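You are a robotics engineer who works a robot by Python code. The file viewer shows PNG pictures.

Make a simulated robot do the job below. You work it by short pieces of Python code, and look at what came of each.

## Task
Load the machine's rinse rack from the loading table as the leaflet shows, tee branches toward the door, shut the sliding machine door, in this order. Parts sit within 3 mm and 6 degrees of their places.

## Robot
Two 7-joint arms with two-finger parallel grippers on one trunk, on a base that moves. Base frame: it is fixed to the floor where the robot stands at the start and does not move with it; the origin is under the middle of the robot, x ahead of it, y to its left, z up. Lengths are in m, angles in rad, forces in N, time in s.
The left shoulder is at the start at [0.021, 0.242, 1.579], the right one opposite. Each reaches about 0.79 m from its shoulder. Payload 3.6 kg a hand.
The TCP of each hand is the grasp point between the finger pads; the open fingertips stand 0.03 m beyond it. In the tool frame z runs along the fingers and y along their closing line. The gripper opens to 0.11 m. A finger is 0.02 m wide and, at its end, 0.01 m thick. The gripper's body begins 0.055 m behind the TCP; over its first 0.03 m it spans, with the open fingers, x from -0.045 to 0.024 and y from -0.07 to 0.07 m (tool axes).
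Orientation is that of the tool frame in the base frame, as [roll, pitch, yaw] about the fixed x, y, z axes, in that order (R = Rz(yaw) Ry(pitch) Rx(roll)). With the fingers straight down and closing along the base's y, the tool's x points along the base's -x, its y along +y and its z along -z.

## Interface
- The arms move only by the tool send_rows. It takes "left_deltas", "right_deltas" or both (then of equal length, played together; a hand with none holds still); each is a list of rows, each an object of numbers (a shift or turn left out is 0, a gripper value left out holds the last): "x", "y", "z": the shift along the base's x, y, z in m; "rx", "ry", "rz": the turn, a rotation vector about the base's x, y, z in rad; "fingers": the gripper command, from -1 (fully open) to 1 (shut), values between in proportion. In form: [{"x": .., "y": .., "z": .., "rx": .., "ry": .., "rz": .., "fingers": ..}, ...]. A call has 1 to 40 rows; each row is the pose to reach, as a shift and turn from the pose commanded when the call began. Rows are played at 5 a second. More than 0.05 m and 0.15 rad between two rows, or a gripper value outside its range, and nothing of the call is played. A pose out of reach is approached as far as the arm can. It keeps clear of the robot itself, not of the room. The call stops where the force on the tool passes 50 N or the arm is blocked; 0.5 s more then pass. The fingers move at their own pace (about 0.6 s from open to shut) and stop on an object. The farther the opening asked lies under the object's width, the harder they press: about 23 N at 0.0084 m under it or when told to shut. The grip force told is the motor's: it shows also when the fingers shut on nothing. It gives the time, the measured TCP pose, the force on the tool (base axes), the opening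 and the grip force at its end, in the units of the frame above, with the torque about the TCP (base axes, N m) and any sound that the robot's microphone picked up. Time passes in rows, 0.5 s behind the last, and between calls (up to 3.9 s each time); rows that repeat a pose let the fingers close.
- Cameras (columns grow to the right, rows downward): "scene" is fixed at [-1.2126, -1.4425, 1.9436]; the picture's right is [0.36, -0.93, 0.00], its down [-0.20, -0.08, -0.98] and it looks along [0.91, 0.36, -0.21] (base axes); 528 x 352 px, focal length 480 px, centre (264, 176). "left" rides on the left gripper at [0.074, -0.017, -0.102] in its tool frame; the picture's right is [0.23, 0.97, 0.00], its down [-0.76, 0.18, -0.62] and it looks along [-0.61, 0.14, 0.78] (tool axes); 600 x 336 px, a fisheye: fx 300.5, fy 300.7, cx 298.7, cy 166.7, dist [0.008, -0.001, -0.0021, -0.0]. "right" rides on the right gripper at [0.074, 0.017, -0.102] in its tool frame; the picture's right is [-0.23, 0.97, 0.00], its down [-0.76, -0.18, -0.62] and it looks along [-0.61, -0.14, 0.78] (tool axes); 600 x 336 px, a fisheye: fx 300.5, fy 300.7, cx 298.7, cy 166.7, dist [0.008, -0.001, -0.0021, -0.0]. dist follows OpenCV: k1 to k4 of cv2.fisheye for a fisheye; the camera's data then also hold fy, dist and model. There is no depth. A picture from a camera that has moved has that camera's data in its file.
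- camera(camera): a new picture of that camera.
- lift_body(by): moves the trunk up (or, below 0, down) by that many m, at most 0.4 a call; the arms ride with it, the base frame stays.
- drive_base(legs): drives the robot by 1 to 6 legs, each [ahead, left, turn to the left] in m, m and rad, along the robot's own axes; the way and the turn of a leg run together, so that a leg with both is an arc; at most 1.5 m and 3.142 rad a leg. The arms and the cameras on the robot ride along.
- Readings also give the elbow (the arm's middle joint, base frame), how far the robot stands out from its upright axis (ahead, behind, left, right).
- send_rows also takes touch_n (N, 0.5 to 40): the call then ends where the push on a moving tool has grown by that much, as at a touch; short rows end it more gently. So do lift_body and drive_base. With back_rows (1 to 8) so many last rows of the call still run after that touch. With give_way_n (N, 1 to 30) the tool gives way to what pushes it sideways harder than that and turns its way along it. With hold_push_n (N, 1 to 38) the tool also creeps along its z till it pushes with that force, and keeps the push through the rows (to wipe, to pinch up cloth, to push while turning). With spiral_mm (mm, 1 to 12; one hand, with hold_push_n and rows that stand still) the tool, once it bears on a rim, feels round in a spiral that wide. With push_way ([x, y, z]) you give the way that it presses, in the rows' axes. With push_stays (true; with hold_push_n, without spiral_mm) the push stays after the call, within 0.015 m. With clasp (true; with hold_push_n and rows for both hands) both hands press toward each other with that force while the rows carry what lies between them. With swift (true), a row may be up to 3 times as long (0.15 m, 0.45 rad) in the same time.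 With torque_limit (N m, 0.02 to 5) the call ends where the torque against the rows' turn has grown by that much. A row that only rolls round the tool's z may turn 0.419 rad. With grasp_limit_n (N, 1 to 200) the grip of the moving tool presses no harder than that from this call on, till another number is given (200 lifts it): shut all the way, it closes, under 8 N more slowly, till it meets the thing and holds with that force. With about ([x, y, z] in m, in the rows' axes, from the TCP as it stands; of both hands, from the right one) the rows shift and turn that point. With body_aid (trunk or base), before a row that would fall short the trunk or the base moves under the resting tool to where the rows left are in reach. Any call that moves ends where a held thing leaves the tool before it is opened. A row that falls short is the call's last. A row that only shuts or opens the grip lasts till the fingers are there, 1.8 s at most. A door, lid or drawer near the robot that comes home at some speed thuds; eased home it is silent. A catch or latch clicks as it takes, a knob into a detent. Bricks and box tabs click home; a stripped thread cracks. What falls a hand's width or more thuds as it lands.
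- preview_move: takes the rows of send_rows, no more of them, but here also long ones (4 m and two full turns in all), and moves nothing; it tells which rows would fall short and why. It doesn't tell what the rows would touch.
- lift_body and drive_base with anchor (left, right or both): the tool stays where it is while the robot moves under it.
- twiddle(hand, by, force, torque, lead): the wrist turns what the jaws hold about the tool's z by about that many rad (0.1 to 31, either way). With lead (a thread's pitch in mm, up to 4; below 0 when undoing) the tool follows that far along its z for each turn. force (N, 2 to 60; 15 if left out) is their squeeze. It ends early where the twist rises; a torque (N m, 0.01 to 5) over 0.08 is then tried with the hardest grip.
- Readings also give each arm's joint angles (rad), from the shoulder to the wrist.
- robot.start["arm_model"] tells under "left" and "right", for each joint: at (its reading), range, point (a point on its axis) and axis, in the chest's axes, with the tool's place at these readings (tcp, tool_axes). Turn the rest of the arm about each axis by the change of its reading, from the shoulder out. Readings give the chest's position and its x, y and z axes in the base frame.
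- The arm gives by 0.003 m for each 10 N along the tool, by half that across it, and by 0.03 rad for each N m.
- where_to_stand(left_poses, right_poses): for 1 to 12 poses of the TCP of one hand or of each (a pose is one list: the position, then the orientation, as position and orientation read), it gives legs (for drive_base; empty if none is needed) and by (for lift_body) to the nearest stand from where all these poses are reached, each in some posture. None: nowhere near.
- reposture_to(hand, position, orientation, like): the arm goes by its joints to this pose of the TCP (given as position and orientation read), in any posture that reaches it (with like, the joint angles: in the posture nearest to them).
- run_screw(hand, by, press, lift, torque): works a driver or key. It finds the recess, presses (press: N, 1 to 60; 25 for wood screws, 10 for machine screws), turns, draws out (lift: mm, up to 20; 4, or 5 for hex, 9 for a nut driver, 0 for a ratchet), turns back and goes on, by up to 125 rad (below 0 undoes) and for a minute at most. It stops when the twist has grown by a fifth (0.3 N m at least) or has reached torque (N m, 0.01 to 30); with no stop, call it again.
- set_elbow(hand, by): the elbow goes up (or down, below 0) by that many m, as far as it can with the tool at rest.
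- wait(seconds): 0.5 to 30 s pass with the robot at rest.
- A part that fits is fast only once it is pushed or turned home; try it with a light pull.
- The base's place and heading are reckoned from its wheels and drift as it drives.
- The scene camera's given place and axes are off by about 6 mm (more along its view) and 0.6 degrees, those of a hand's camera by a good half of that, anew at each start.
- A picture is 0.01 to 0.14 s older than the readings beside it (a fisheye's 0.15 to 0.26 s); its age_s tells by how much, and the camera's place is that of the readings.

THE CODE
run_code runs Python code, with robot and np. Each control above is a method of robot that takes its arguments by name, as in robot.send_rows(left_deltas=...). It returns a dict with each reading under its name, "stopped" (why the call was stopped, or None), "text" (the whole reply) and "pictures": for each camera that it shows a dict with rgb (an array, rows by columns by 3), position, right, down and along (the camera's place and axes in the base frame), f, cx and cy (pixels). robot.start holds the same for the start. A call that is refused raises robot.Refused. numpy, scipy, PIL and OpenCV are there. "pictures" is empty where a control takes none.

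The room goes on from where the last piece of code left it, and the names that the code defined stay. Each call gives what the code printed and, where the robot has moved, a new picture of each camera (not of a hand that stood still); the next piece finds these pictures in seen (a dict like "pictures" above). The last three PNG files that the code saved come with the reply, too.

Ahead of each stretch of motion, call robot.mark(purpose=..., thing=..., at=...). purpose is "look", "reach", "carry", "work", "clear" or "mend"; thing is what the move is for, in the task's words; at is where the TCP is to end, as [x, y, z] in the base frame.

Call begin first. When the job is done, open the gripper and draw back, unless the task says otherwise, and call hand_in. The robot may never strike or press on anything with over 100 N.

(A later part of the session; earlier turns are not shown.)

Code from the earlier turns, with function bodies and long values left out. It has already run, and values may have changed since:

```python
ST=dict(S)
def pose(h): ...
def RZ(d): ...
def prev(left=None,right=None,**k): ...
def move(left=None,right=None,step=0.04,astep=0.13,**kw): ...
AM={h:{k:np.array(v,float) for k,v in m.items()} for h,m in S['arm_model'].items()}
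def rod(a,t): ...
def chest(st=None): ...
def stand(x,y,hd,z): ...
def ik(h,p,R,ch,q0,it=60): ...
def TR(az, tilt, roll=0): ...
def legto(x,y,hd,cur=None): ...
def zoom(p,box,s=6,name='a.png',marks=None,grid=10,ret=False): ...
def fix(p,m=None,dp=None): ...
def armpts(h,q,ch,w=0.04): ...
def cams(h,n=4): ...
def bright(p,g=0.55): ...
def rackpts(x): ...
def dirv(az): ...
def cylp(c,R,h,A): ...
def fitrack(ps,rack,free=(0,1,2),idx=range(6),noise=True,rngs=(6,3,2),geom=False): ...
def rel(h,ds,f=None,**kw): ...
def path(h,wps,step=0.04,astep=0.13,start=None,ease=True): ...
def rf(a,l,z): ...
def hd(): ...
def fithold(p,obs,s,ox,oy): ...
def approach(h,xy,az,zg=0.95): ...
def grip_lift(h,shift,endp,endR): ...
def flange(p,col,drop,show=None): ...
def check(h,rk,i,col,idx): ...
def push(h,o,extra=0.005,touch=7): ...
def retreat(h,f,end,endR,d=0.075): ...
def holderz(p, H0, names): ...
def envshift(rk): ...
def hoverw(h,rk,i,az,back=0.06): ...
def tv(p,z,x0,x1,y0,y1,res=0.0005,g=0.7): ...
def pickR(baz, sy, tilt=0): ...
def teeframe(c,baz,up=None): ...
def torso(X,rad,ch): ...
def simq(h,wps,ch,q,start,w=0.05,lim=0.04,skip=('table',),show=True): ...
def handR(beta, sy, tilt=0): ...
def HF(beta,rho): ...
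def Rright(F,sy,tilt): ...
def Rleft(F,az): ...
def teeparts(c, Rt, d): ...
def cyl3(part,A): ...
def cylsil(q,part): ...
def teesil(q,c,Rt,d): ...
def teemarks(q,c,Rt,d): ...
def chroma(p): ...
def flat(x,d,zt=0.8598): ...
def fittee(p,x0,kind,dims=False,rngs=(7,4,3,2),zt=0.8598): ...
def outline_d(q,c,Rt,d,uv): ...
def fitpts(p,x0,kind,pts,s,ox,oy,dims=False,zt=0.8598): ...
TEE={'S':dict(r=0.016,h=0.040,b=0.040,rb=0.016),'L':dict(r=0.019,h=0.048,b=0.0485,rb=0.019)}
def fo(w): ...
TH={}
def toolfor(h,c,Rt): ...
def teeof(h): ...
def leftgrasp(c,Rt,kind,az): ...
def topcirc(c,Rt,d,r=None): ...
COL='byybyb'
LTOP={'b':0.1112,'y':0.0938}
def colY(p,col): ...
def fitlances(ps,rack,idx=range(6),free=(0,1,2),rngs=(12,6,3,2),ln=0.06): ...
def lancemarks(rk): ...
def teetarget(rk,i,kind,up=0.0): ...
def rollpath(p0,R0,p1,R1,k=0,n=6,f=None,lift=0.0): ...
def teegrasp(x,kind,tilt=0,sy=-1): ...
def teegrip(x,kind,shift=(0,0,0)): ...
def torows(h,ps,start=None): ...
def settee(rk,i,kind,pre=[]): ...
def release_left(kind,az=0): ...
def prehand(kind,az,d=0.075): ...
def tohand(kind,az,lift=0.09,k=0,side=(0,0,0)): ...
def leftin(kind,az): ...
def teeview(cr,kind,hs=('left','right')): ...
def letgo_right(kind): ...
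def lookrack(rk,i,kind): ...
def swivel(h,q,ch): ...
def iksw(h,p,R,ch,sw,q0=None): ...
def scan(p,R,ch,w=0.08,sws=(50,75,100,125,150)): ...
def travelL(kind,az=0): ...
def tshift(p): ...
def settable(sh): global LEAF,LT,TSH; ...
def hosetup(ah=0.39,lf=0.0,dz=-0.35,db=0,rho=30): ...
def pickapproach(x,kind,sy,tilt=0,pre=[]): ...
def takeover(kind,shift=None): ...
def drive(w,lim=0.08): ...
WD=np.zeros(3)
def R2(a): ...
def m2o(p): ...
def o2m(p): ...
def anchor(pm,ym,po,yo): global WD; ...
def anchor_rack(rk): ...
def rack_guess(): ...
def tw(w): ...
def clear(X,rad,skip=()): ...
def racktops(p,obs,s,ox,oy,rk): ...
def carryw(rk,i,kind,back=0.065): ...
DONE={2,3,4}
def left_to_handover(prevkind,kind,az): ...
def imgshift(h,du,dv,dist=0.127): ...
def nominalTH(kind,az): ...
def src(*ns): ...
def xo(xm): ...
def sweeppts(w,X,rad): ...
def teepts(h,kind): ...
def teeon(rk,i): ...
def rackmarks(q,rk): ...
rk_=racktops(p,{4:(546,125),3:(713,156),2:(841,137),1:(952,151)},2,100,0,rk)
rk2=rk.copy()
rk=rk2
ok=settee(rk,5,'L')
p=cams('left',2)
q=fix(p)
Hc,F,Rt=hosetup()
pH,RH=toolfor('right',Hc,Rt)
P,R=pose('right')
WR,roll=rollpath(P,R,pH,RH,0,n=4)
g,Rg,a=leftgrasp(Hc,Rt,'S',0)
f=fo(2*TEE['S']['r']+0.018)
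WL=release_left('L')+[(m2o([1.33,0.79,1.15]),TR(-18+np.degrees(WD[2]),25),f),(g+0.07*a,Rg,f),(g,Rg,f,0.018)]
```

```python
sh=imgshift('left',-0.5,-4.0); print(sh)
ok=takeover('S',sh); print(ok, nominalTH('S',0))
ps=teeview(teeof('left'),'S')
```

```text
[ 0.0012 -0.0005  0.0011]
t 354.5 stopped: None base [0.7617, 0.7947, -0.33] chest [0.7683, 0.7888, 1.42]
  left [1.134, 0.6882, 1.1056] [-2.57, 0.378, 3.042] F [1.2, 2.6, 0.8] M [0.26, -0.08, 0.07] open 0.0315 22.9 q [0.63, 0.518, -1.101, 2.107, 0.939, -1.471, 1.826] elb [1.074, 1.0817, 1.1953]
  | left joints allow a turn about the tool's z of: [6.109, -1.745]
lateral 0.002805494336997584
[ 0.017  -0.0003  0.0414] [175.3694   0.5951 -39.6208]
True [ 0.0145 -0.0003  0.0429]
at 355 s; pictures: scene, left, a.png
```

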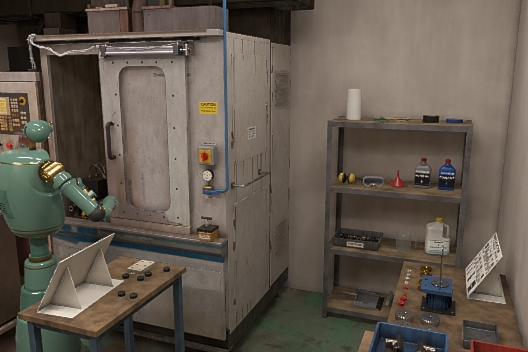

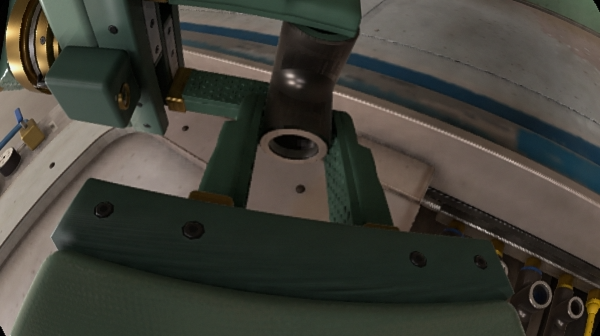

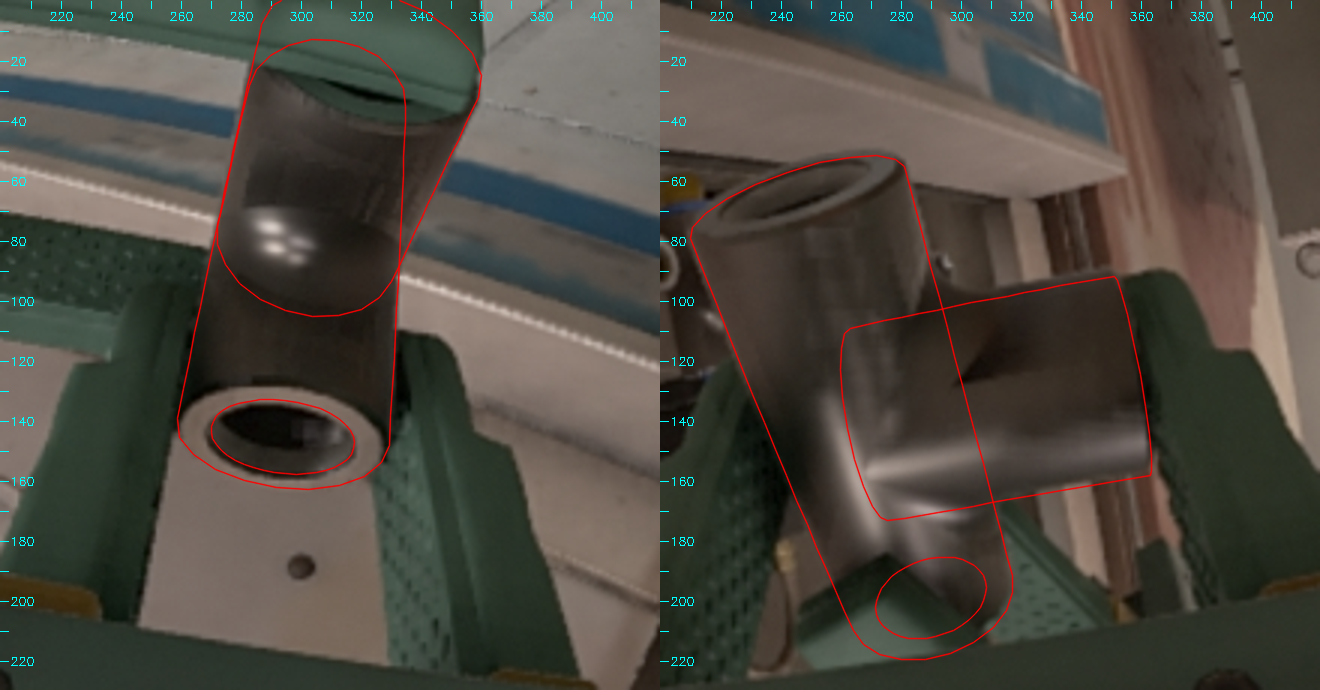

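```python
TH['left']=(np.array([0.0150,-0.0003,0.0432]),TH['left'][1])
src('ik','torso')
KM={1:(0.786,0.137),2:(0.795,0.045),3:(0.857,0.04),4:(0.95,-0.015),5:(0.619,0.018),6:(0.614,-0.048)}
CAPH=0.018;CAPR=0.0185;ZT=0.8598
def capgrasp(xy,az,tilt=25,tipz=0.003):
    R=TR(az,tilt); z=R.apply([0,0,1]); s=np.sin(np.radians(tilt))
    tip=np.r_[xy[:2],ZT+tipz+0.01*s]+0.002*dirv(az)
    return tip-0.03*z,R,z
def trial(h,st,cz,k,az,tilt=25,show=False):
    x,y,H=tw([st])[0]; ch=stand(x,y,H,cz); sg=1 if h=='left' else -1
    start=(np.r_[np.array([x,y])+RZ(H).apply([0.38,0.17*sg,0])[:2],cz-0.2],TR(H,25))
    q0=np.array([1.0,0.75,-1.1,2.2,1.6,-1.9,1.7])
    q0,_,_=ik(h,*start,ch,q0)
    g,R,z=capgrasp(m2o(KM[k]),az+np.degrees(WD[2]),tilt)
    q,_,e,b=simq(h,[(g+[0,0,0.08]-0.03*dirv(az),R,None,0.06),(g,R,None,0.06)],ch,q0,start,w=0.055,show=show)
    return e,b['leaf'][0],b['torso'][0],min(b['door'][0],b['handle'][0],b['ledge'][0]),q[3]
import time; t0=time.time()
for st,cz in [((0.80,0.64,-87),1.37),((0.84,0.63,-75),1.37),((0.86,0.63,-85),1.32)]:
    print(st,cz)
    for h,k,azs in [('left',4,(-95,)),('left',3,(-105,)),('right',1,(-90,-120,-150)),('right',2,(-70,-100))]:
        print('  ',h,k,[(az,np.round(trial(h,st,cz,k,az),3).tolist()) for az in azs])
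print(time.time()-t0)
```

```text
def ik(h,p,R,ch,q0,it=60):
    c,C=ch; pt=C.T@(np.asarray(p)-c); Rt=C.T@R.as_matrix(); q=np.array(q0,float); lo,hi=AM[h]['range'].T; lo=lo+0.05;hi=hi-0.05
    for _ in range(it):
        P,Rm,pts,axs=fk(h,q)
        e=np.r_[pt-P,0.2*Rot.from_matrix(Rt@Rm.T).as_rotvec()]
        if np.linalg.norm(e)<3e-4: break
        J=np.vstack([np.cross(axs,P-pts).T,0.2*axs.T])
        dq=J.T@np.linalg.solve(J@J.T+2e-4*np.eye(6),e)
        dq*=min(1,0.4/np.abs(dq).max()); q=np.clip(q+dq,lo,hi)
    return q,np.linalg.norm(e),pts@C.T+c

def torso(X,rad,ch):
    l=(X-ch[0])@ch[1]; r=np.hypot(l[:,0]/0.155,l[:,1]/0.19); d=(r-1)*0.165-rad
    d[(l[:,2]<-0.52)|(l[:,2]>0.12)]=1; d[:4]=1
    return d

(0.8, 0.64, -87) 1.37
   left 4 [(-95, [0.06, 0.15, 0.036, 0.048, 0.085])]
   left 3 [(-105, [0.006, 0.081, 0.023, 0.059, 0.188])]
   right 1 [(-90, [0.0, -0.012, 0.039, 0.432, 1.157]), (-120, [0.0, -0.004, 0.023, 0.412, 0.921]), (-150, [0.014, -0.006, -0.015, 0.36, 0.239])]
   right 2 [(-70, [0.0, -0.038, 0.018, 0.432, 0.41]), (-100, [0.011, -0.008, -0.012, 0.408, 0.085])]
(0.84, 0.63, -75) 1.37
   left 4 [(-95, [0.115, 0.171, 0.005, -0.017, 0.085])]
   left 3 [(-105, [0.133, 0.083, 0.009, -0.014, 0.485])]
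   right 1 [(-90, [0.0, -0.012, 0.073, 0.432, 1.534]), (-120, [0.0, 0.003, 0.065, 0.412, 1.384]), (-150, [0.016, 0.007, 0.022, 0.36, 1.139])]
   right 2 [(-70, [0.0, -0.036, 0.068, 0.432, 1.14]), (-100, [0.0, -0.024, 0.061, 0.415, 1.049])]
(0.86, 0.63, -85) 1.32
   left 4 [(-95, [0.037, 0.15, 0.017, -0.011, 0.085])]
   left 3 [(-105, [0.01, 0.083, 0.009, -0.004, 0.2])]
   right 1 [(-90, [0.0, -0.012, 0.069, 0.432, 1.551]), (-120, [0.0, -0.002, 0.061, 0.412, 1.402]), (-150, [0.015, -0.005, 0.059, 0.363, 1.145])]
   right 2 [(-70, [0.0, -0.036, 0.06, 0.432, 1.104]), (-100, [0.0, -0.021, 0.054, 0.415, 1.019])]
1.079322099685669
at 355 s; pictures: none, as the robot has not moved
```

```python
RKM=np.array([1.461,0.901,0.008,0.0681,0.9297])
def capplace(rk,i,az,tilt,up=0.0):
    top=rackpts(rk)[i]+[0,0,LTOP[COL[i]]-0.011]
    g,R,z=capgrasp(top[:2],az,tilt); return g+[0,0,top[2]-ZT+up],R,z
def startq(h,st,cz,tilt,az=None):
    x,y,H=tw([st])[0]; ch=stand(x,y,H,cz); sg=1 if h=='left' else -1
    start=(np.r_[np.array([x,y])+RZ(H).apply([0.33,0.27*sg,0])[:2],cz-0.26],TR(H if az is None else az,tilt))
    q0,_,_=ik(h,*start,ch,np.array([0.8,0.6,-1.0,2.1,1.3,-1.7,1.7])); return ch,start,q0
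def tpick(h,st,cz,k,az,tilt):
    ch,start,q0=startq(h,st,cz,tilt); g,R,z=capgrasp(m2o(KM[k]),az+np.degrees(WD[2]),tilt)
    qs=[];q=q0
    for p_,R_,_ in path(h,[(g+[0,0,0.08],R,None,0.09),(g,R,None,0.09)],start=start,ease=False,astep=0.3): q,e,_=ik(h,p_,R_,ch,q); qs.append((q,e))
    o=[]
    for q,e in qs[-2:]:
        X,rad=armpts(h,q,ch,0.055); c=clear(X,rad); lo,hi=AM[h]['range'].T
        o.append([-e,c['leaf'][0],torso(X,rad,ch).min(),min(c['door'][0],c['handle'][0],c['ledge'][0]),clear(X[:21],rad[:21])['table'][0],np.minimum(q-lo,hi-q).min(),q[3]])
    return np.min(o,0)
def tplace(h,st,cz,i,az,tilt):
    ch,start,q0=startq(h,st,cz,tilt); g,R,z=capplace(rack_guess(),i,az+np.degrees(WD[2]),tilt)
    qs=[];q=q0
    for p_,R_,_ in path(h,[(g+[0,0,0.05],R,None,0.09),(g,R,None,0.09)],start=start,ease=False,astep=0.3): q,e,_=ik(h,p_,R_,ch,q); qs.append((q,e))
    o=[]
    for q,e in qs[-2:]:
        X,rad=armpts(h,q,ch,0.055); c=clear(X,rad); lo,hi=AM[h]['range'].T
        o.append([-e,min(c['door'][0],c['handle'][0]),torso(X,rad,ch).min(),min(c['jamb'][0],c['wallL'][0]),c['fixture'][0],np.minimum(q-lo,hi-q).min(),q[3]])
    return np.min(o,0)
def score(o): return min(0.003+o[0] if o[0]<-0.001 else 1,o[1],o[2]+0.01,o[3]+0.01,o[4]+0.01,(o[5]-0.05)/4,(o[6]-0.3)/8)
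def best(fn,h,st,cz,k,azs,tilt):
    r=[(score(fn(h,st,cz,k,az,tilt)),az) for az in azs]; s,az=max(r); return '%5.0f@%4d'%(s*1000,az)
t0=time.time()
for tilt in (25,35):
  for st in [(0.93,0.68,0),(0.95,0.72,15),(0.95,0.76,15),(0.95,0.72,30),(0.95,0.78,30),(0.93,0.8,40)]:
    cz=1.37
    print(tilt,st,'pick',[best(tpick,'right',st,cz,k,(-60,-90,-120),tilt) for k in (1,2,3,4)],'place',[best(tplace,'right',st,cz,i,(10,25,40),tilt) for i in range(5)])
print(time.time()-t0)
```

```text
25 (0.93, 0.68, 0) pick [' -146@-120', '  -87@ -90', ' -119@-120', '   30@-120'] place [' -342@  40', ' -360@  40', ' -266@  40', '  -26@  40', '   -6@  10']
25 (0.95, 0.72, 15) pick [' -254@-120', ' -165@-120', ' -102@-120', '  -43@ -60'] place [' -223@  10', '  -21@  40', '    6@  10', '  -28@  10', '  -43@  10']
25 (0.95, 0.76, 15) pick [' -221@-120', ' -121@-120', ' -111@-120', '   -0@ -60'] place [' -118@  40', '   20@  25', '   -5@  10', '  -31@  10', '  -42@  10']
25 (0.95, 0.72, 30) pick ['  -60@ -60', '    1@ -90', '   -9@ -60', ' -217@ -90'] place ['   13@  40', '   -2@  10', '  -51@  10', '  -55@  40', '  -55@  40']
25 (0.95, 0.78, 30) pick ['   -9@ -90', '  -41@ -60', ' -297@ -90', '  -22@-120'] place ['   19@  25', '  -13@  10', '  -55@  40', '  -55@  40', '  -54@  40']
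25 (0.93, 0.8, 40) pick ['   -8@-120', '  -75@ -90', '  -34@ -90', ' -189@ -90'] place ['   17@  25', '  -23@  10', '  -55@  40', '  -55@  40', '  -55@  40']
35 (0.93, 0.68, 0) pick [' -180@ -60', '  -94@-120', ' -118@ -60', '  -26@-120'] place [' -436@  40', ' -365@  25', ' -165@  40', '    8@  25', '    8@  10']
35 (0.95, 0.72, 15) pick ['  -42@ -60', ' -191@-120', ' -130@-120', '  -70@ -90'] place [' -169@  40', '   12@  40', '   11@  10', '  -11@  10', '  -19@  10']
35 (0.95, 0.76, 15) pick ['  -42@ -60', ' -152@-120', '  -93@-120', '  -41@ -90'] place ['   -0@  40', '   16@  25', '    3@  10', '  -13@  10', '  -17@  10']
35 (0.95, 0.72, 30) pick ['  -45@ -90', '    1@-120', '    3@ -60', ' -142@-120'] place ['   16@  25', '   -6@  10', '  -39@  10', '  -54@  10', '  -51@  10']
35 (0.95, 0.78, 30) pick ['   -7@-120', '    3@ -90', '  -27@ -60', '  -50@-120'] place ['   16@  25', '  -16@  10', '  -48@  10', '  -55@  40', '  -45@  25']
35 (0.93, 0.8, 40) pick ['   -7@-120', '  -29@-120', '  -13@-120', '  -68@ -60'] place ['    8@  25', '  -24@  10', '  -55@  40', '  -55@  40', '  -52@  40']
25.267064094543457
at 355 s; pictures: none, as the robot has not moved
```

```python
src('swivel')
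ch0=stand(0,0,0,1.42)
print([round(float(swivel('right',np.array(q_),ch0))) for q_ in ([0.798,0.443,-1.262,1.042,1.367,-1.386,-0.262],[0.855,0.126,-1.356,0.843,1.332,-1.386,-0.639],[1.419,0.997,-1.372,2.169,2.222,-2.058,0.806],ST['right_joint angles'])])
def stat(st,cz,k,az,tilt=25,sws=(45,65,85,105),wrap=0):
    x,y,H=tw([st])[0]; ch=stand(x,y,H,cz); g,R,z=capgrasp(m2o(KM[k]),az+np.degrees(WD[2]),tilt); o=[]
    for sw in sws:
        bs=None
        for q7 in (-2,-0.5,1,2.5):
            q,e=iksw('right',g,R,ch,sw,[0.4,0.8,-0.9,1.2,1.2,-1.2,q7])
            if bs is None or e<bs[1]: bs=(q,e)
            if e<5e-4: break
        q,e=bs; X,rad=armpts('right',q,ch,0.055); c=clear(X,rad)
        o.append('%3d:%s l%3.0f q4 %.1f q7 %4.1f'%(sw,'ok' if e<0.001 else 'XX',c['leaf'][0]*1000,q[3],q[6]))
    print('   K%d az%4d '%(k,az),' | '.join(o))
for st,cz in [((0.81,0.743,-22),1.42),((0.90,0.66,-30),1.42),((0.92,0.68,-10),1.42)]:
    print(st,cz)
    for k,azs in [(4,(-60,-90)),(3,(-70,-110)),(2,(-90,-120,180)),(1,(-120,180))]:
        for az in azs: stat(st,cz,k,az)
```

```text
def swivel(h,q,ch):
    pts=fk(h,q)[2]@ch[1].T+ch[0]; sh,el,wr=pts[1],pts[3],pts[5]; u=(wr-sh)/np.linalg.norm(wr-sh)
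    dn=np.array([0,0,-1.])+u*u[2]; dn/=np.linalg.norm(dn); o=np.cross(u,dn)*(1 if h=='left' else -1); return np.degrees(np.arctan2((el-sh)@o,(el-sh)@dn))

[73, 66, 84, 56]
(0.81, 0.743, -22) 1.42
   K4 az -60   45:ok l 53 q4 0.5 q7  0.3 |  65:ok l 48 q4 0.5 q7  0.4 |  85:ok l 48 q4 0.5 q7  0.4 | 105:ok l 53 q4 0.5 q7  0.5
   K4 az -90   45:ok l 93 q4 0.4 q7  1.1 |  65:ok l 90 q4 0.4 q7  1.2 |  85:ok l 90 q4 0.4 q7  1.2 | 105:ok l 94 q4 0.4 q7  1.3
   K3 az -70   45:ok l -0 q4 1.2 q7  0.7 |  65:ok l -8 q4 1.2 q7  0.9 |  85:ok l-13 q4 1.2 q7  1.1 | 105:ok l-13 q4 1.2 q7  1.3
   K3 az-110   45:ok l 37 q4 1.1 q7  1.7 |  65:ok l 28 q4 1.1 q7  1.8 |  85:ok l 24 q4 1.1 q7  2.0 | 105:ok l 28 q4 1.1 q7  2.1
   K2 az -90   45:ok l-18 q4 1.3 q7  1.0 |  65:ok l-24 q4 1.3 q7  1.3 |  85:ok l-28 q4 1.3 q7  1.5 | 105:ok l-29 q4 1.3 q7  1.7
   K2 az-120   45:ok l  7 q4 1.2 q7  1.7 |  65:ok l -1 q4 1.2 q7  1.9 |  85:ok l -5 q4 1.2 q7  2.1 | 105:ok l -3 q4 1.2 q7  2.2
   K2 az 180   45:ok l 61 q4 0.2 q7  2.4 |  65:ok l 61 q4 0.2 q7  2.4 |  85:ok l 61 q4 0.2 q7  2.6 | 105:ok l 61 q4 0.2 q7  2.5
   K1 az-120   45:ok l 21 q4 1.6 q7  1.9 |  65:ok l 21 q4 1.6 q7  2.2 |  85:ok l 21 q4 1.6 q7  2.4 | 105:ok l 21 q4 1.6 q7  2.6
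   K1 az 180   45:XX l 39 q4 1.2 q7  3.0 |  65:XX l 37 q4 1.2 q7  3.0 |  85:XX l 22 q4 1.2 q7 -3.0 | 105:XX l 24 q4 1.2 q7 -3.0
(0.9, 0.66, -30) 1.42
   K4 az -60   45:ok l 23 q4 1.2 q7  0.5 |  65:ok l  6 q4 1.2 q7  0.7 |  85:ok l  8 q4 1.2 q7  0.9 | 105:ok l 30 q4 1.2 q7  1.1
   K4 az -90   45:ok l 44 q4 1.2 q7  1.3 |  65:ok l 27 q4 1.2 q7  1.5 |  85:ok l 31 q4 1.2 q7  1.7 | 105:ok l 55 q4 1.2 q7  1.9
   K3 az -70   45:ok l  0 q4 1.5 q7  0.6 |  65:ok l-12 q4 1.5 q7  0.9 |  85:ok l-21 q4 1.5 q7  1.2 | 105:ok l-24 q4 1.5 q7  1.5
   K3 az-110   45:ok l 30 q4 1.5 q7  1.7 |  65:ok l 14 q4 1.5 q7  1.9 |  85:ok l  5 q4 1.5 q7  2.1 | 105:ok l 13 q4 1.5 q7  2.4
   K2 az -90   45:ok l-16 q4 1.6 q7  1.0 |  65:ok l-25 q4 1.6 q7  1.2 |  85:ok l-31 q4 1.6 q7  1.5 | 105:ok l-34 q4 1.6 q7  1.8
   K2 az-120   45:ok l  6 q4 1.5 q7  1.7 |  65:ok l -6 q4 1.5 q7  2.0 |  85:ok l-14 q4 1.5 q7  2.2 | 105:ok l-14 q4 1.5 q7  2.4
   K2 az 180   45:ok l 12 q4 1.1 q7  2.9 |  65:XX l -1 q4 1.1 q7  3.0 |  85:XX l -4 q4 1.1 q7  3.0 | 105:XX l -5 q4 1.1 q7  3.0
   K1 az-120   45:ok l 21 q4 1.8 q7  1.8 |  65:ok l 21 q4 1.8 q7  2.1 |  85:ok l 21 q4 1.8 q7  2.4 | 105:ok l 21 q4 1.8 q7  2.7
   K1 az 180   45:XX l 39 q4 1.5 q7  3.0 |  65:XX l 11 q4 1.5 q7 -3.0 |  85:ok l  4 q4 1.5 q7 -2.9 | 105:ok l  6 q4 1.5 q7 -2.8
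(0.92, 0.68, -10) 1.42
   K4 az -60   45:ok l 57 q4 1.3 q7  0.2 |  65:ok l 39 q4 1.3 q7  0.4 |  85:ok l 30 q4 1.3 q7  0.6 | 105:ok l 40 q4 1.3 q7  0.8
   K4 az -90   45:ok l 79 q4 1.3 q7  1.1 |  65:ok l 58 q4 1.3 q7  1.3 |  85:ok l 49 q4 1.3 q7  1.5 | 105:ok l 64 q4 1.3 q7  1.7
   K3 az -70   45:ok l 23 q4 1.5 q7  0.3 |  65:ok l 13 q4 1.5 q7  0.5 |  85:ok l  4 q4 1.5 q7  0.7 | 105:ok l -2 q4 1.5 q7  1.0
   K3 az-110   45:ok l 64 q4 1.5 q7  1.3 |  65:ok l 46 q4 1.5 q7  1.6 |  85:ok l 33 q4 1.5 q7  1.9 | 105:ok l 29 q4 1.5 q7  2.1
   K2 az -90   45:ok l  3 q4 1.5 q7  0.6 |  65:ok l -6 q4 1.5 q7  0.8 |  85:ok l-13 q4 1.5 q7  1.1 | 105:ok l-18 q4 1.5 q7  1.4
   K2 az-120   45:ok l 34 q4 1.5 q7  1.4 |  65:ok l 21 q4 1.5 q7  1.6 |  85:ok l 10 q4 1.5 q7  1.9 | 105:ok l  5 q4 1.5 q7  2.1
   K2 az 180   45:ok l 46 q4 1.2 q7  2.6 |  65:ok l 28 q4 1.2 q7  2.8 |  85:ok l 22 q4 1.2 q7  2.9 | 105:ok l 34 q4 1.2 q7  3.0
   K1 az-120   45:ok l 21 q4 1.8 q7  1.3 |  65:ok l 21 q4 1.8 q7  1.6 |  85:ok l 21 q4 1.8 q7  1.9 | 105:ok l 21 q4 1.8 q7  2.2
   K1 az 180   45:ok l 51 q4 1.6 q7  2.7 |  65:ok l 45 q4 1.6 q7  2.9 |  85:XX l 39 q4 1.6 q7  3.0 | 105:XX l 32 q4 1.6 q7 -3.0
at 355 s; pictures: none, as the robot has not moved
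```

```python
def ikswh(h,g,R,ch,sw):
    bs=None
    for q7 in (1,-0.5,2.5,-2):
        q,e=iksw(h,g,R,ch,sw,[0.6,0.4,-1.0,1.0,1.2,-1.2,q7])
        if bs is None or e<bs[1]: bs=(q,e)
        if e<5e-4: break
    return bs
def st1(h,st,cz,k,az,tilt,sw=65):
    x,y,H=tw([st])[0]; ch=stand(x,y,H,cz); g,R,z=capgrasp(m2o(KM[k]),az+np.degrees(WD[2]),tilt)
    q,e=iksw(h,g,R,ch,sw,[0.6,0.4,-1.0,1.0,1.2,-1.2,1.0]); X,rad=armpts(h,q,ch,0.055); c=clear(X,rad)
    if e>0.001: return 'K%d --%3.0f--------'%(k,e*1000)
    return 'K%d l%3.0f t%3.0f q%.1f'%(k,c['leaf'][0]*1000,torso(X,rad,ch).min()*1000,q[3])
for tilt in (25,35):
  for cz in (1.37,1.31):
    for st in [(0.80,0.63,-87),(0.82,0.63,-100),(0.84,0.63,-78),(0.86,0.635,-68)]:
        print(tilt,cz,st,'L:',' | '.join(st1('left',st,cz,k,az,tilt) for k,az in ((1,-120),(2,-115),(3,-108),(4,-98))),'  R:',' | '.join(st1('right',st,cz,k,az,tilt) for k,az in ((3,-85),(4,-65))))
```

```text
25 1.37 (0.8, 0.63, -87) L: K1 l 21 t 49 q1.0 | K2 -- 12-------- | K3 l102 t 30 q0.3 | K4 -- 24--------   R: K3 -- 20-------- | K4 -- 89--------
25 1.37 (0.82, 0.63, -100) L: K1 l 21 t 72 q1.3 | K2 l 54 t 59 q0.8 | K3 l102 t 74 q0.9 | K4 l190 t 81 q0.7   R: K3 -- 52-------- | K4 --124--------
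25 1.37 (0.84, 0.63, -78) L: K1 l 21 t -2 q0.6 | K2 -- 53-------- | K3 -- 36-------- | K4 -- 59--------   R: K3 l  4 t 41 q0.8 | K4 -- 44--------
25 1.37 (0.86, 0.635, -68) L: K1 -- 44-------- | K2 --101-------- | K3 -- 80-------- | K4 -- 98--------   R: K3 l -9 t 66 q1.1 | K4 --  7--------
25 1.31 (0.8, 0.63, -87) L: K1 l 21 t 63 q1.3 | K2 l 54 t 39 q0.6 | K3 l102 t 60 q0.8 | K4 l182 t 49 q0.2   R: K3 l 16 t  6 q0.4 | K4 -- 66--------
25 1.31 (0.82, 0.63, -100) L: K1 l 21 t 83 q1.5 | K2 l 54 t 76 q1.0 | K3 l102 t 88 q1.2 | K4 l190 t 96 q1.0   R: K3 -- 31-------- | K4 --103--------
25 1.31 (0.84, 0.63, -78) L: K1 l 21 t 23 q0.9 | K2 -- 32-------- | K3 -- 13-------- | K4 -- 35--------   R: K3 l-11 t 56 q1.1 | K4 -- 20--------
25 1.31 (0.86, 0.635, -68) L: K1 -- 28-------- | K2 -- 82-------- | K3 -- 60-------- | K4 -- 75--------   R: K3 l-20 t 78 q1.3 | K4 l  8 t 58 q0.7
35 1.37 (0.8, 0.63, -87) L: K1 l 22 t 55 q1.2 | K2 l 62 t 26 q0.5 | K3 l109 t 48 q0.7 | K4 --  7--------   R: K3 --  6-------- | K4 -- 74--------
35 1.37 (0.82, 0.63, -100) L: K1 l 22 t 74 q1.4 | K2 l 62 t 65 q1.0 | K3 l109 t 77 q1.1 | K4 l188 t 84 q0.9   R: K3 -- 38-------- | K4 --109--------
35 1.37 (0.84, 0.63, -78) L: K1 l 22 t 14 q0.8 | K2 -- 37-------- | K3 -- 20-------- | K4 -- 43--------   R: K3 l  8 t 42 q0.9 | K4 -- 27--------
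35 1.37 (0.86, 0.635, -68) L: K1 -- 26-------- | K2 -- 85-------- | K3 -- 64-------- | K4 -- 82--------   R: K3 l -3 t 65 q1.2 | K4 l 25 t 45 q0.6
35 1.31 (0.8, 0.63, -87) L: K1 l 22 t 68 q1.4 | K2 l 62 t 52 q0.9 | K3 l109 t 67 q1.0 | K4 l188 t 71 q0.7   R: K3 l 11 t 19 q0.7 | K4 -- 48--------
35 1.31 (0.82, 0.63, -100) L: K1 l 22 t 86 q1.6 | K2 l 62 t 79 q1.2 | K3 l109 t 90 q1.3 | K4 l188 t 97 q1.2   R: K3 -- 15-------- | K4 -- 86--------
35 1.31 (0.84, 0.63, -78) L: K1 l 22 t 33 q1.1 | K2 -- 12-------- | K3 l109 t 18 q0.5 | K4 -- 16--------   R: K3 l -6 t 57 q1.2 | K4 l 49 t 12 q0.2
35 1.31 (0.86, 0.635, -68) L: K1 --  7-------- | K2 -- 63-------- | K3 -- 41-------- | K4 -- 57--------   R: K3 l-15 t 76 q1.4 | K4 l -7 t 63 q0.9
at 355 s; pictures: none, as the robot has not moved
```

```python
def st2(h,st,cz,k,az,tilt,sw=65):
    x,y,H=tw([st])[0]; ch=stand(x,y,H,cz); g,R,z=capgrasp(m2o(KM[k]),az+np.degrees(WD[2]),tilt)
    q,e=iksw(h,g,R,ch,sw,[0.6,0.4,-1.0,1.0,1.2,-1.2,1.0]); X,rad=armpts(h,q,ch,0.055); c=clear(X,rad)
    if e>0.001: return 'K%d a%d --%3.0f-----------'%(k,az,e*1000)
    return 'K%d a%d l%3.0f(%2d) t%3.0f m%3.0f q%.1f'%(k,az,c['leaf'][0]*1000,c['leaf'][1],torso(X,rad,ch).min()*1000,min(c['door'][0],c['ledge'][0],c['handle'][0])*1000,q[3])
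for cz in (1.42,1.37):
    for st in [(0.84,0.63,-120),(0.84,0.63,-140),(0.88,0.64,-140),(0.88,0.64,-160)]:
        print(cz,st,' | '.join(st2('left',st,cz,k,az,25) for k,az in ((5,-160),(5,180),(6,-140),(6,-160))))
for cz in (1.42,1.37):
    for st in [(0.82,0.63,-100),(0.82,0.65,-110)]:
        print(cz,st,' | '.join(st2('left',st,cz,k,az,25) for k,az in ((1,-150),(2,-125),(3,-108),(4,-98))))
def st3(h,st,cz,i,az,tilt=25,sw=70):
    x,y,H=tw([st])[0]; ch=stand(x,y,H,cz); g,R,z=capplace(rack_guess(),i,az+np.degrees(WD[2]),tilt)
    q,e=iksw(h,g,R,ch,sw,[0.6,0.4,-1.0,1.0,1.2,-1.2,1.0]); X,rad=armpts(h,q,ch,0.055); c=clear(X,rad)
    if e>0.001: return 'i%d --%3.0f---------'%(i,e*1000)
    return 'i%d d%3.0f j%3.0f t%3.0f q%.1f'%(i,min(c['door'][0],c['handle'][0])*1000,min(c['jamb'][0],c['wallL'][0],c['ctrl'][0])*1000,torso(X,rad,ch).min()*1000,q[3])
for cz in (1.42,1.37):
    for st in [(0.815,0.74,-22),(0.82,0.70,-35),(0.82,0.68,-50)]:
        print(cz,st,' | '.join(st3('left',st,cz,i,az) for i,az in ((0,28),(1,10),(2,0),(3,0),(4,-10),(5,-28))))
```

```text
1.42 (0.84, 0.63, -120) K5 a-160 -- 48----------- | K5 a180 -- 61----------- | K6 a-140 -- 82----------- | K6 a-160 -- 90-----------
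1.42 (0.84, 0.63, -140) K5 a-160 l  2(14) t 90 m261 q0.6 | K5 a180 --  3----------- | K6 a-140 -- 19----------- | K6 a-160 -- 28-----------
1.42 (0.88, 0.64, -140) K5 a-160 -- 10----------- | K5 a180 -- 24----------- | K6 a-140 -- 43----------- | K6 a-160 -- 51-----------
1.42 (0.88, 0.64, -160) K5 a-160 l 15(14) t104 m305 q1.0 | K5 a180 l 27(13) t107 m305 q0.8 | K6 a-140 l 11(12) t107 m305 q0.6 | K6 a-160 l 18(12) t109 m305 q0.3
1.37 (0.84, 0.63, -120) K5 a-160 -- 24----------- | K5 a180 -- 39----------- | K6 a-140 -- 59----------- | K6 a-160 -- 68-----------
1.37 (0.84, 0.63, -140) K5 a-160 l 17(14) t102 m261 q1.0 | K5 a180 l 27(13) t102 m261 q0.8 | K6 a-140 l  1(12) t 96 m261 q0.5 | K6 a-160 --  5-----------
1.37 (0.88, 0.64, -140) K5 a-160 l  8(14) t 95 m221 q0.7 | K5 a180 --  2----------- | K6 a-140 -- 19----------- | K6 a-160 -- 28-----------
1.37 (0.88, 0.64, -160) K5 a-160 l 27(14) t112 m305 q1.2 | K5 a180 l 42(13) t114 m305 q1.1 | K6 a-140 l 28(13) t115 m305 q0.9 | K6 a-160 l 41(12) t117 m305 q0.8
1.42 (0.82, 0.63, -100) K1 a-150 l 29(29) t 64 m155 q1.0 | K2 a-125 --  3----------- | K3 a-108 l102(18) t 57 m155 q0.6 | K4 a-98 --  9-----------
1.42 (0.82, 0.65, -110) K1 a-150 l 29(29) t 80 m171 q1.1 | K2 a-125 l 69(18) t 68 m171 q0.7 | K3 a-108 l102(18) t 79 m171 q0.9 | K4 a-98 l190(18) t 84 m171 q0.5
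1.37 (0.82, 0.63, -100) K1 a-150 l 29(29) t 77 m155 q1.2 | K2 a-125 l 69(18) t 62 m155 q0.8 | K3 a-108 l102(18) t 74 m155 q0.9 | K4 a-98 l190(18) t 81 m155 q0.7
1.37 (0.82, 0.65, -110) K1 a-150 l 29(29) t 91 m170 q1.3 | K2 a-125 l 69(18) t 84 m171 q1.0 | K3 a-108 l102(18) t 91 m171 q1.1 | K4 a-98 l190(18) t 98 m171 q0.9
1.42 (0.815, 0.74, -22) i0 d322 j 12 t132 q1.4 | i1 d261 j 61 t129 q1.4 | i2 d200 j103 t126 q1.5 | i3 d133 j128 t124 q1.4 | i4 d 73 j147 t116 q1.3 | i5 d 18 j158 t111 q1.2
1.42 (0.82, 0.7, -35) i0 d309 j 12 t129 q1.6 | i1 d261 j 61 t127 q1.6 | i2 d200 j111 t127 q1.7 | i3 d133 j131 t130 q1.7 | i4 d 73 j140 t128 q1.7 | i5 d 18 j137 t129 q1.6
1.42 (0.82, 0.68, -50) i0 d236 j 12 t113 q1.6 | i1 d236 j 61 t111 q1.7 | i2 d200 j121 t113 q1.8 | i3 d133 j151 t120 q1.9 | i4 d 73 j157 t121 q1.9 | i5 d 18 j146 t127 q1.8
1.37 (0.815, 0.74, -22) i0 d322 j 12 t138 q1.5 | i1 d261 j 61 t135 q1.5 | i2 d200 j 98 t132 q1.6 | i3 d133 j120 t130 q1.5 | i4 d 73 j136 t122 q1.4 | i5 d 18 j145 t118 q1.3
1.37 (0.82, 0.7, -35) i0 d309 j 12 t135 q1.7 | i1 d261 j 61 t132 q1.7 | i2 d200 j106 t133 q1.8 | i3 d133 j123 t136 q1.8 | i4 d 73 j129 t134 q1.8 | i5 d 18 j126 t135 q1.7
1.37 (0.82, 0.68, -50) i0 d236 j 12 t119 q1.7 | i1 d236 j 61 t116 q1.8 | i2 d200 j121 t119 q1.9 | i3 d133 j143 t126 q2.0 | i4 d 73 j146 t128 q2.0 | i5 d 18 j134 t133 q1.9
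at 355 s; pictures: none, as the robot has not moved
```

```python
res=[]
t0=time.time()
for cz in (1.37,1.33):
  for st in [(x,y,h) for x,y in ((0.84,0.63),(0.88,0.64),(0.92,0.65)) for h in (-150,-165,-180,-195)]:
    row=[]
    for k in (5,6):
        bs=(-1,)
        for az in (-160,-180,-200):
            x,y,H=tw([st])[0]; ch=stand(x,y,H,cz); g,R,z=capgrasp(m2o(KM[k]),az+np.degrees(WD[2]),25); v=[]
            for sw in (55,75):
                q,e=iksw('left',g,R,ch,sw,[0.6,0.4,-1.0,1.0,1.2,-1.2,1.0]); X,rad=armpts('left',q,ch,0.055)
                v.append(clear(X,rad)['leaf'][0] if e<0.001 and q[3]>0.5 else -1)
            if min(v)>bs[0]: bs=(min(v),az,round(q[3],1),round(q[6],1))
        row.append(bs)
    print(cz,st,row)
print(time.time()-t0)
```

```text
1.37 (0.84, 0.63, -150) [(0.037, -200, np.float64(0.8), np.float64(-0.9)), (0.033, -160, np.float64(0.8), np.float64(-0.1))]
1.37 (0.84, 0.63, -165) [(0.043, -200, np.float64(1.2), np.float64(-0.8)), (0.046, -180, np.float64(0.9), np.float64(-0.6))]
1.37 (0.84, 0.63, -180) [(0.032, -200, np.float64(1.3), np.float64(-0.8)), (0.034, -180, np.float64(1.1), np.float64(-0.6))]
1.37 (0.84, 0.63, -195) [(-1,), (0.007, -160, np.float64(1.3), np.float64(-0.3))]
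1.37 (0.88, 0.64, -150) [(0.03, -180, np.float64(0.8), np.float64(-0.4)), (-1,)]
1.37 (0.88, 0.64, -165) [(0.042, -200, np.float64(1.0), np.float64(-0.8)), (0.041, -180, np.float64(0.7), np.float64(-0.7))]
1.37 (0.88, 0.64, -180) [(0.036, -200, np.float64(1.2), np.float64(-0.8)), (0.037, -180, np.float64(0.9), np.float64(-0.6))]
1.37 (0.88, 0.64, -195) [(0.016, -200, np.float64(1.2), np.float64(-0.9)), (0.014, -180, np.float64(1.0), np.float64(-0.7))]
1.37 (0.92, 0.65, -150) [(0.011, -160, np.float64(0.7), np.float64(0.1)), (-1,)]
1.37 (0.92, 0.65, -165) [(0.036, -180, np.float64(1.0), np.float64(-0.4)), (0.03, -160, np.float64(0.7), np.float64(-0.2))]
1.37 (0.92, 0.65, -180) [(0.036, -200, np.float64(1.0), np.float64(-0.8)), (0.035, -180, np.float64(0.7), np.float64(-0.7))]
1.37 (0.92, 0.65, -195) [(0.02, -180, np.float64(1.3), np.float64(-0.5)), (0.017, -160, np.float64(1.0), np.float64(-0.2))]
1.33 (0.84, 0.63, -150) [(0.051, -200, np.float64(1.0), np.float64(-0.7)), (0.049, -180, np.float64(0.8), np.float64(-0.6))]
1.33 (0.84, 0.63, -165) [(0.055, -200, np.float64(1.3), np.float64(-0.6)), (0.06, -180, np.float64(1.1), np.float64(-0.4))]
1.33 (0.84, 0.63, -180) [(0.044, -200, np.float64(1.4), np.float64(-0.7)), (0.048, -180, np.float64(1.2), np.float64(-0.5))]
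1.33 (0.84, 0.63, -195) [(-1,), (0.011, -200, np.float64(1.0), np.float64(-1.0))]
1.33 (0.88, 0.64, -150) [(0.043, -180, np.float64(1.0), np.float64(-0.3)), (0.036, -160, np.float64(0.7), np.float64(-0.1))]
1.33 (0.88, 0.64, -165) [(0.055, -200, np.float64(1.1), np.float64(-0.7)), (0.057, -180, np.float64(0.9), np.float64(-0.5))]
1.33 (0.88, 0.64, -180) [(0.048, -200, np.float64(1.3), np.float64(-0.7)), (0.051, -180, np.float64(1.1), np.float64(-0.5))]
1.33 (0.88, 0.64, -195) [(-1,), (0.028, -180, np.float64(1.1), np.float64(-0.6))]
1.33 (0.92, 0.65, -150) [(0.033, -180, np.float64(0.7), np.float64(-0.4)), (-1,)]
1.33 (0.92, 0.65, -165) [(0.05, -200, np.float64(0.9), np.float64(-0.7)), (0.046, -160, np.float64(0.9), np.float64(0.0))]
1.33 (0.92, 0.65, -180) [(0.049, -200, np.float64(1.2), np.float64(-0.7)), (0.05, -180, np.float64(0.9), np.float64(-0.5))]
1.33 (0.92, 0.65, -195) [(0.033, -200, np.float64(1.2), np.float64(-0.8)), (0.031, -180, np.float64(1.0), np.float64(-0.6))]
28.303752422332764
at 355 s; pictures: none, as the robot has not moved
```

```python
Pr,Rr=pose('right'); zr=Rr.apply([0,0,1]); fl=fo(TEE['S']['b']+TEE['S']['r']+0.02)
cz=ST['chest position'][2]
park=(rf(0.31,-0.23,cz-0.15),TR(hd()+75,15),fl)
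WR=[(Pr,Rr,fl),(Pr,Rr,fl),(Pr-0.07*zr,Rr,fl,0.03),park]
qR,_,_,_=simq('right',WR,chest(),ST['right_joint angles'],None,w=0.08)
WL=[(None,None)]*5+carryw(rk,1,'S'); print([o2m(w[0]).round(3) for w in WL[5:]])
simq('left',WL,chest(),ST['left_joint angles'],None); r=prev(WL,WR)
def sweepq(qL,qR,cz,frm,to,lim=0.08,wl=0.04):
    out={};cur=list(tw([frm])[0]); cur[2]=np.radians(cur[2])
    for x,y,h in tw(to):
        v=legto(x,y,h,cur)
        for t in np.linspace(0,1,25):
            th=v[2]*t+1e-9;Vm=np.array([[np.sin(th),-(1-np.cos(th))],[1-np.cos(th),np.sin(th)]])/th
            q=np.array(cur[:2])+rod(np.array([0,0,1.]),cur[2])[:2,:2]@Vm@(np.array(v[:2])*t); ch=stand(q[0],q[1],np.degrees(cur[2]+th),cz)
            XR=[armpts('left',qL,ch,wl),armpts('right',qR,ch,0.08),(np.array([np.r_[q,0.15],np.r_[q,cz-0.3],np.r_[q,0.83]]),np.array([0.29,0.21,0.15]))]
            for nm,(X,rad) in zip('LRB',XR):
                for k,d in clear(X,rad).items():
                    if d[0]<out.get(nm+':'+k,(9,))[0]: out[nm+':'+k]=(*d,round(t,2))
        cur=[x,y,np.radians(h)]
    return {k:v for k,v in out.items() if v[0]<lim}
qT=[1.215,0.757,-1.155,2.314,1.763,-2.087,1.852]
for to in [(0.73,0.63,-125),(0.83,0.635,-163)]:
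    print(to,sweepq(qT,qR,1.335,(0.73,0.76,-45),[to]))
print(sweepq(qT,qR,1.335,(0.81,0.743,-22),[(0.73,0.63,-125)]))
print(ST.keys())
```

```text
right n 14 err 0.0003 q [ 1.22  1.25 -1.02  2.4   2.26 -1.84  0.4 ] elb [0.74 0.26 1.39] jm 3 0.11 q6max -0.96 {}
[array([1.3  , 0.867, 1.135]), array([1.39 , 1.001, 1.123])]
left n 19 err 0.0001 q [ 0.65  1.3  -0.87  1.9   1.3  -1.41  1.43] elb [1.04 1.28 1.34] jm 3 0.26 q6max -1.41 {}
every row is in reach
(0.73, 0.63, -125) {'L:door': (0.04, 7, np.float64(0.29)), 'L:handle': (0.05, 7, np.float64(0.29)), 'L:leaf': (0.055, 21, np.float64(0.92))}
(0.83, 0.635, -163) {'L:door': (0.022, 7, np.float64(0.21)), 'L:handle': (0.046, 9, np.float64(0.21)), 'B:leg3': (0.046, 0, np.float64(1.0))}
{'L:door': (-0.019, 7, np.float64(0.38)), 'L:handle': (0.03, 11, np.float64(0.33)), 'L:leaf': (0.045, 21, np.float64(0.88)), 'B:leg3': (0.079, 0, np.float64(0.71))}
dict_keys(['stopped', 'text', 'clock', 'left_position', 'left_orientation', 'left_ft_force', 'left_moment', 'left_opening', 'left_grip_force', 'left_joint angles', 'left_elbow', 'right_position', 'right_orientation', 'right_ft_force', 'right_moment', 'right_opening', 'right_grip_force', 'right_joint angles', 'right_elbow', 'trunk travel left (down, up)', 'robot x, y, heading', 'stands out', 'chest position', 'chest axes', 'pictures', 'arm_model', "left joints allow a turn about the tool's z of", "right joints allow a turn about the tool's z of", 'taken', 'left_mean force', 'right_mean force', 'heard', 'stopped in row 11 (right hand)', 'stopped in row 5 (left hand)', 'stopped in row 11 (left hand)', 'stopped in row 7 (left hand)', 'stopped in row 9 (left hand)', 'stopped in row 8 (left hand)'])
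at 355 s; pictures: scene
```

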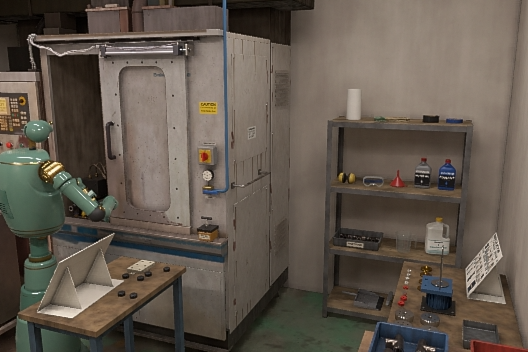

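```python
park=(rf(0.325,-0.235,cz-0.155),TR(hd()+75,15),fl)
WR=[(Pr,Rr,fl),(Pr,Rr,fl),(Pr-0.07*zr,Rr,fl,0.03),park]
p0,_=teetarget(rk,1,'S',0)
robot.mark(purpose='carry',thing='small tee',at=[float(v) for v in p0])
r=move(left=WL,right=WR)
p=cams('left',4); q=fix(p); c,Rt_=teeof('left'); d=TEE['S']
zoom(bright(q),(40,0,560,230),2,'l.png',marks=rackmarks(q,rk)+teemarks(q,c,Rt_,d)+[topcirc(c,Rt_,d,d['r']-0.0045)])
zoom(bright(q),(40,0,560,230),2,'a.png')
```

```text
t 358.9 stopped: None base [0.7617, 0.7947, -0.33] chest [0.7685, 0.7893, 1.4197]
  left [1.3282, 1.0819, 1.1231] [-3.127, 0.447, -3.074] F [0.4, 0.0, -2.3] M [-0.03, -0.02, -0.01] open 0.0312 23.1 q [0.644, 1.316, -0.876, 1.869, 1.307, -1.34, 1.379] elb [1.0275, 1.2684, 1.3471]
  right [0.9939, 0.4661, 1.2645] [3.133, 0.258, -2.155] F [-0.1, 0.0, -0.4] M [-0.02, -0.02, 0.01] open 0.0764 0.0 q [1.257, 1.182, -1.079, 2.327, 2.25, -1.859, 0.394] elb [0.7516, 0.2471, 1.3838]
  | left joints allow a turn about the tool's z of: [4.363, -1.571]
  | right joints allow a turn about the tool's z of: [2.618, -4.014]
at 359 s; pictures: scene, right, left, l.png, a.png
```

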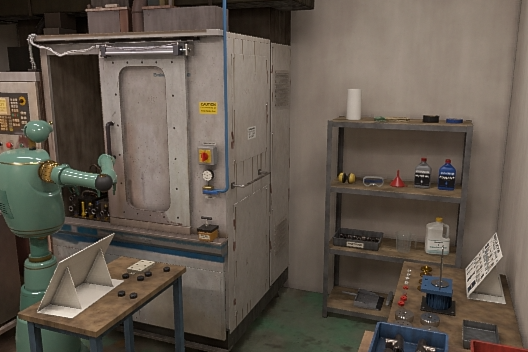

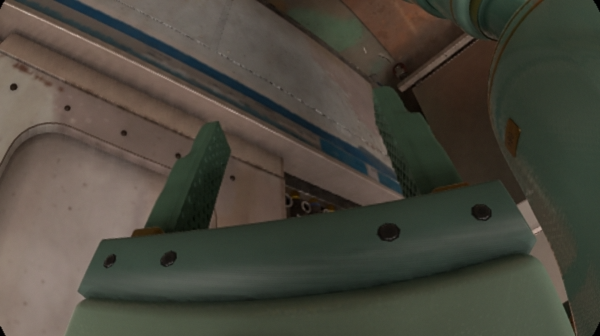

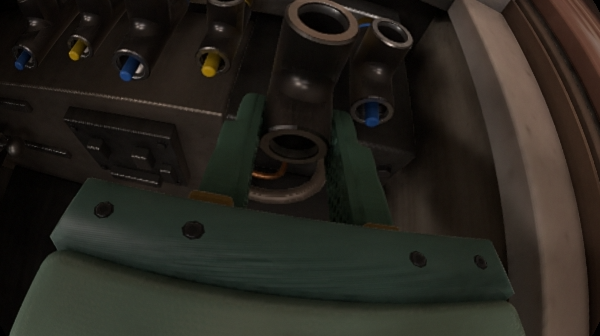

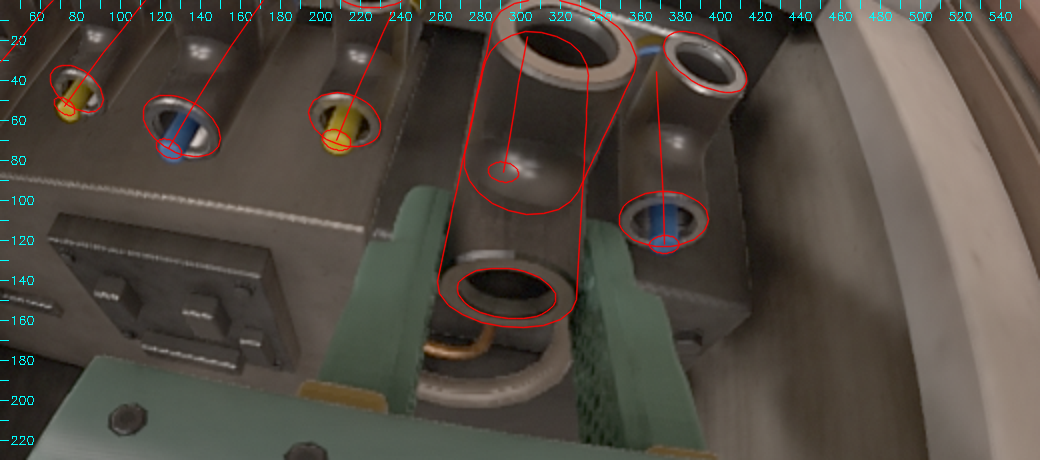

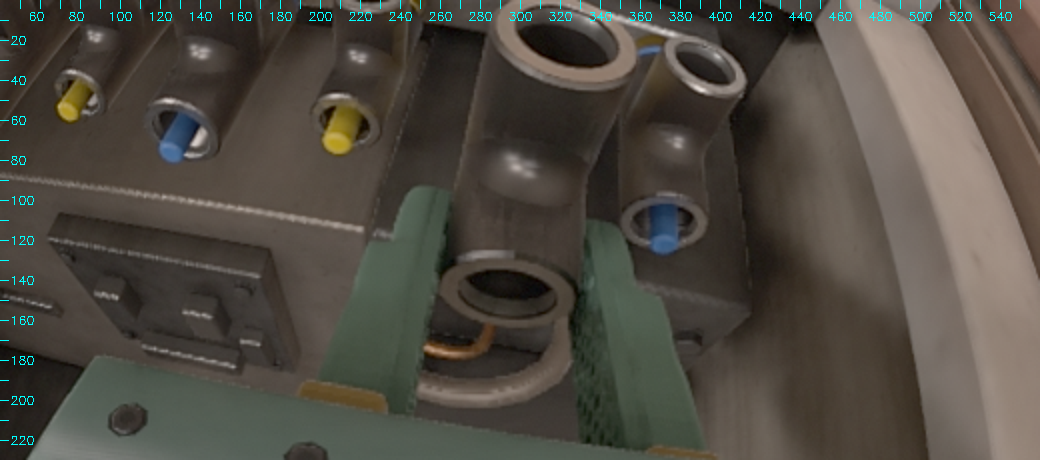

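```python
rk_=racktops(p,{0:(663,244),2:(337,142),3:(172,152),4:(68,111)},2,40,0,rk)
print(rackpts(rk_)[1]-rackpts(rk)[1])
rk2=rk.copy(); rk2[:2]+=0.8*(rackpts(rk_)[1]-rackpts(rk)[1])[:2]; rk=rk2
ok=settee(rk,1,'S'); print(ok)
p=cams('left',4); q=fix(p); zoom(bright(q),(100,0,500,230),3,'l.png',marks=lancemarks(rk))
```

```text
[1.4065 0.9837 0.0694] [ 0.7  0.3  0.1  0.4 -0.7  0.3 -0.5 -0.   0.1]
[0.001  0.0004 0.    ]
t 361.5 stopped: None base [0.7617, 0.7947, -0.33] chest [0.7685, 0.7892, 1.4197]
  left [1.3936, 1.0867, 1.0345] [-3.138, 0.442, -3.079] F [0.4, -0.1, -3.6] M [0.0, -0.01, -0.02] open 0.0312 22.4 q [0.658, 1.021, -0.887, 1.386, 1.178, -1.173, 1.087] elb [1.0653, 1.2104, 1.2796]
  | left joints allow a turn about the tool's z of: [4.189, -1.92]
left to go [ 0.0005 -0.001  -0.0155]
t 364.0 stopped: stopped in row 9 (left hand): the force on the tool changed by as much as was asked; the commanded pose now lies on the row's line, as far along as the tool got base [0.7617, 0.7947, -0.33] chest [0.7684, 0.789, 1.4197]
  left [1.3939, 1.0868, 1.0211] [-3.136, 0.449, -3.079] F [1.8, -1.0, -2.6] M [-0.01, -0.04, -0.01] open 0.0312 22.6 q [0.641, 0.998, -0.888, 1.351, 1.147, -1.127, 1.07] elb [1.0634, 1.2075, 1.2733]
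  | left joints allow a turn about the tool's z of: [4.189, -4.363]
  | stopped in row 9 (left hand): the force on the tool changed by as much as was asked; the commanded pose now lies on the row's line, as far along as the tool got
seat error [-0.0002  0.0011  0.0021]
True
at 364 s; pictures: scene, left, l.png
```

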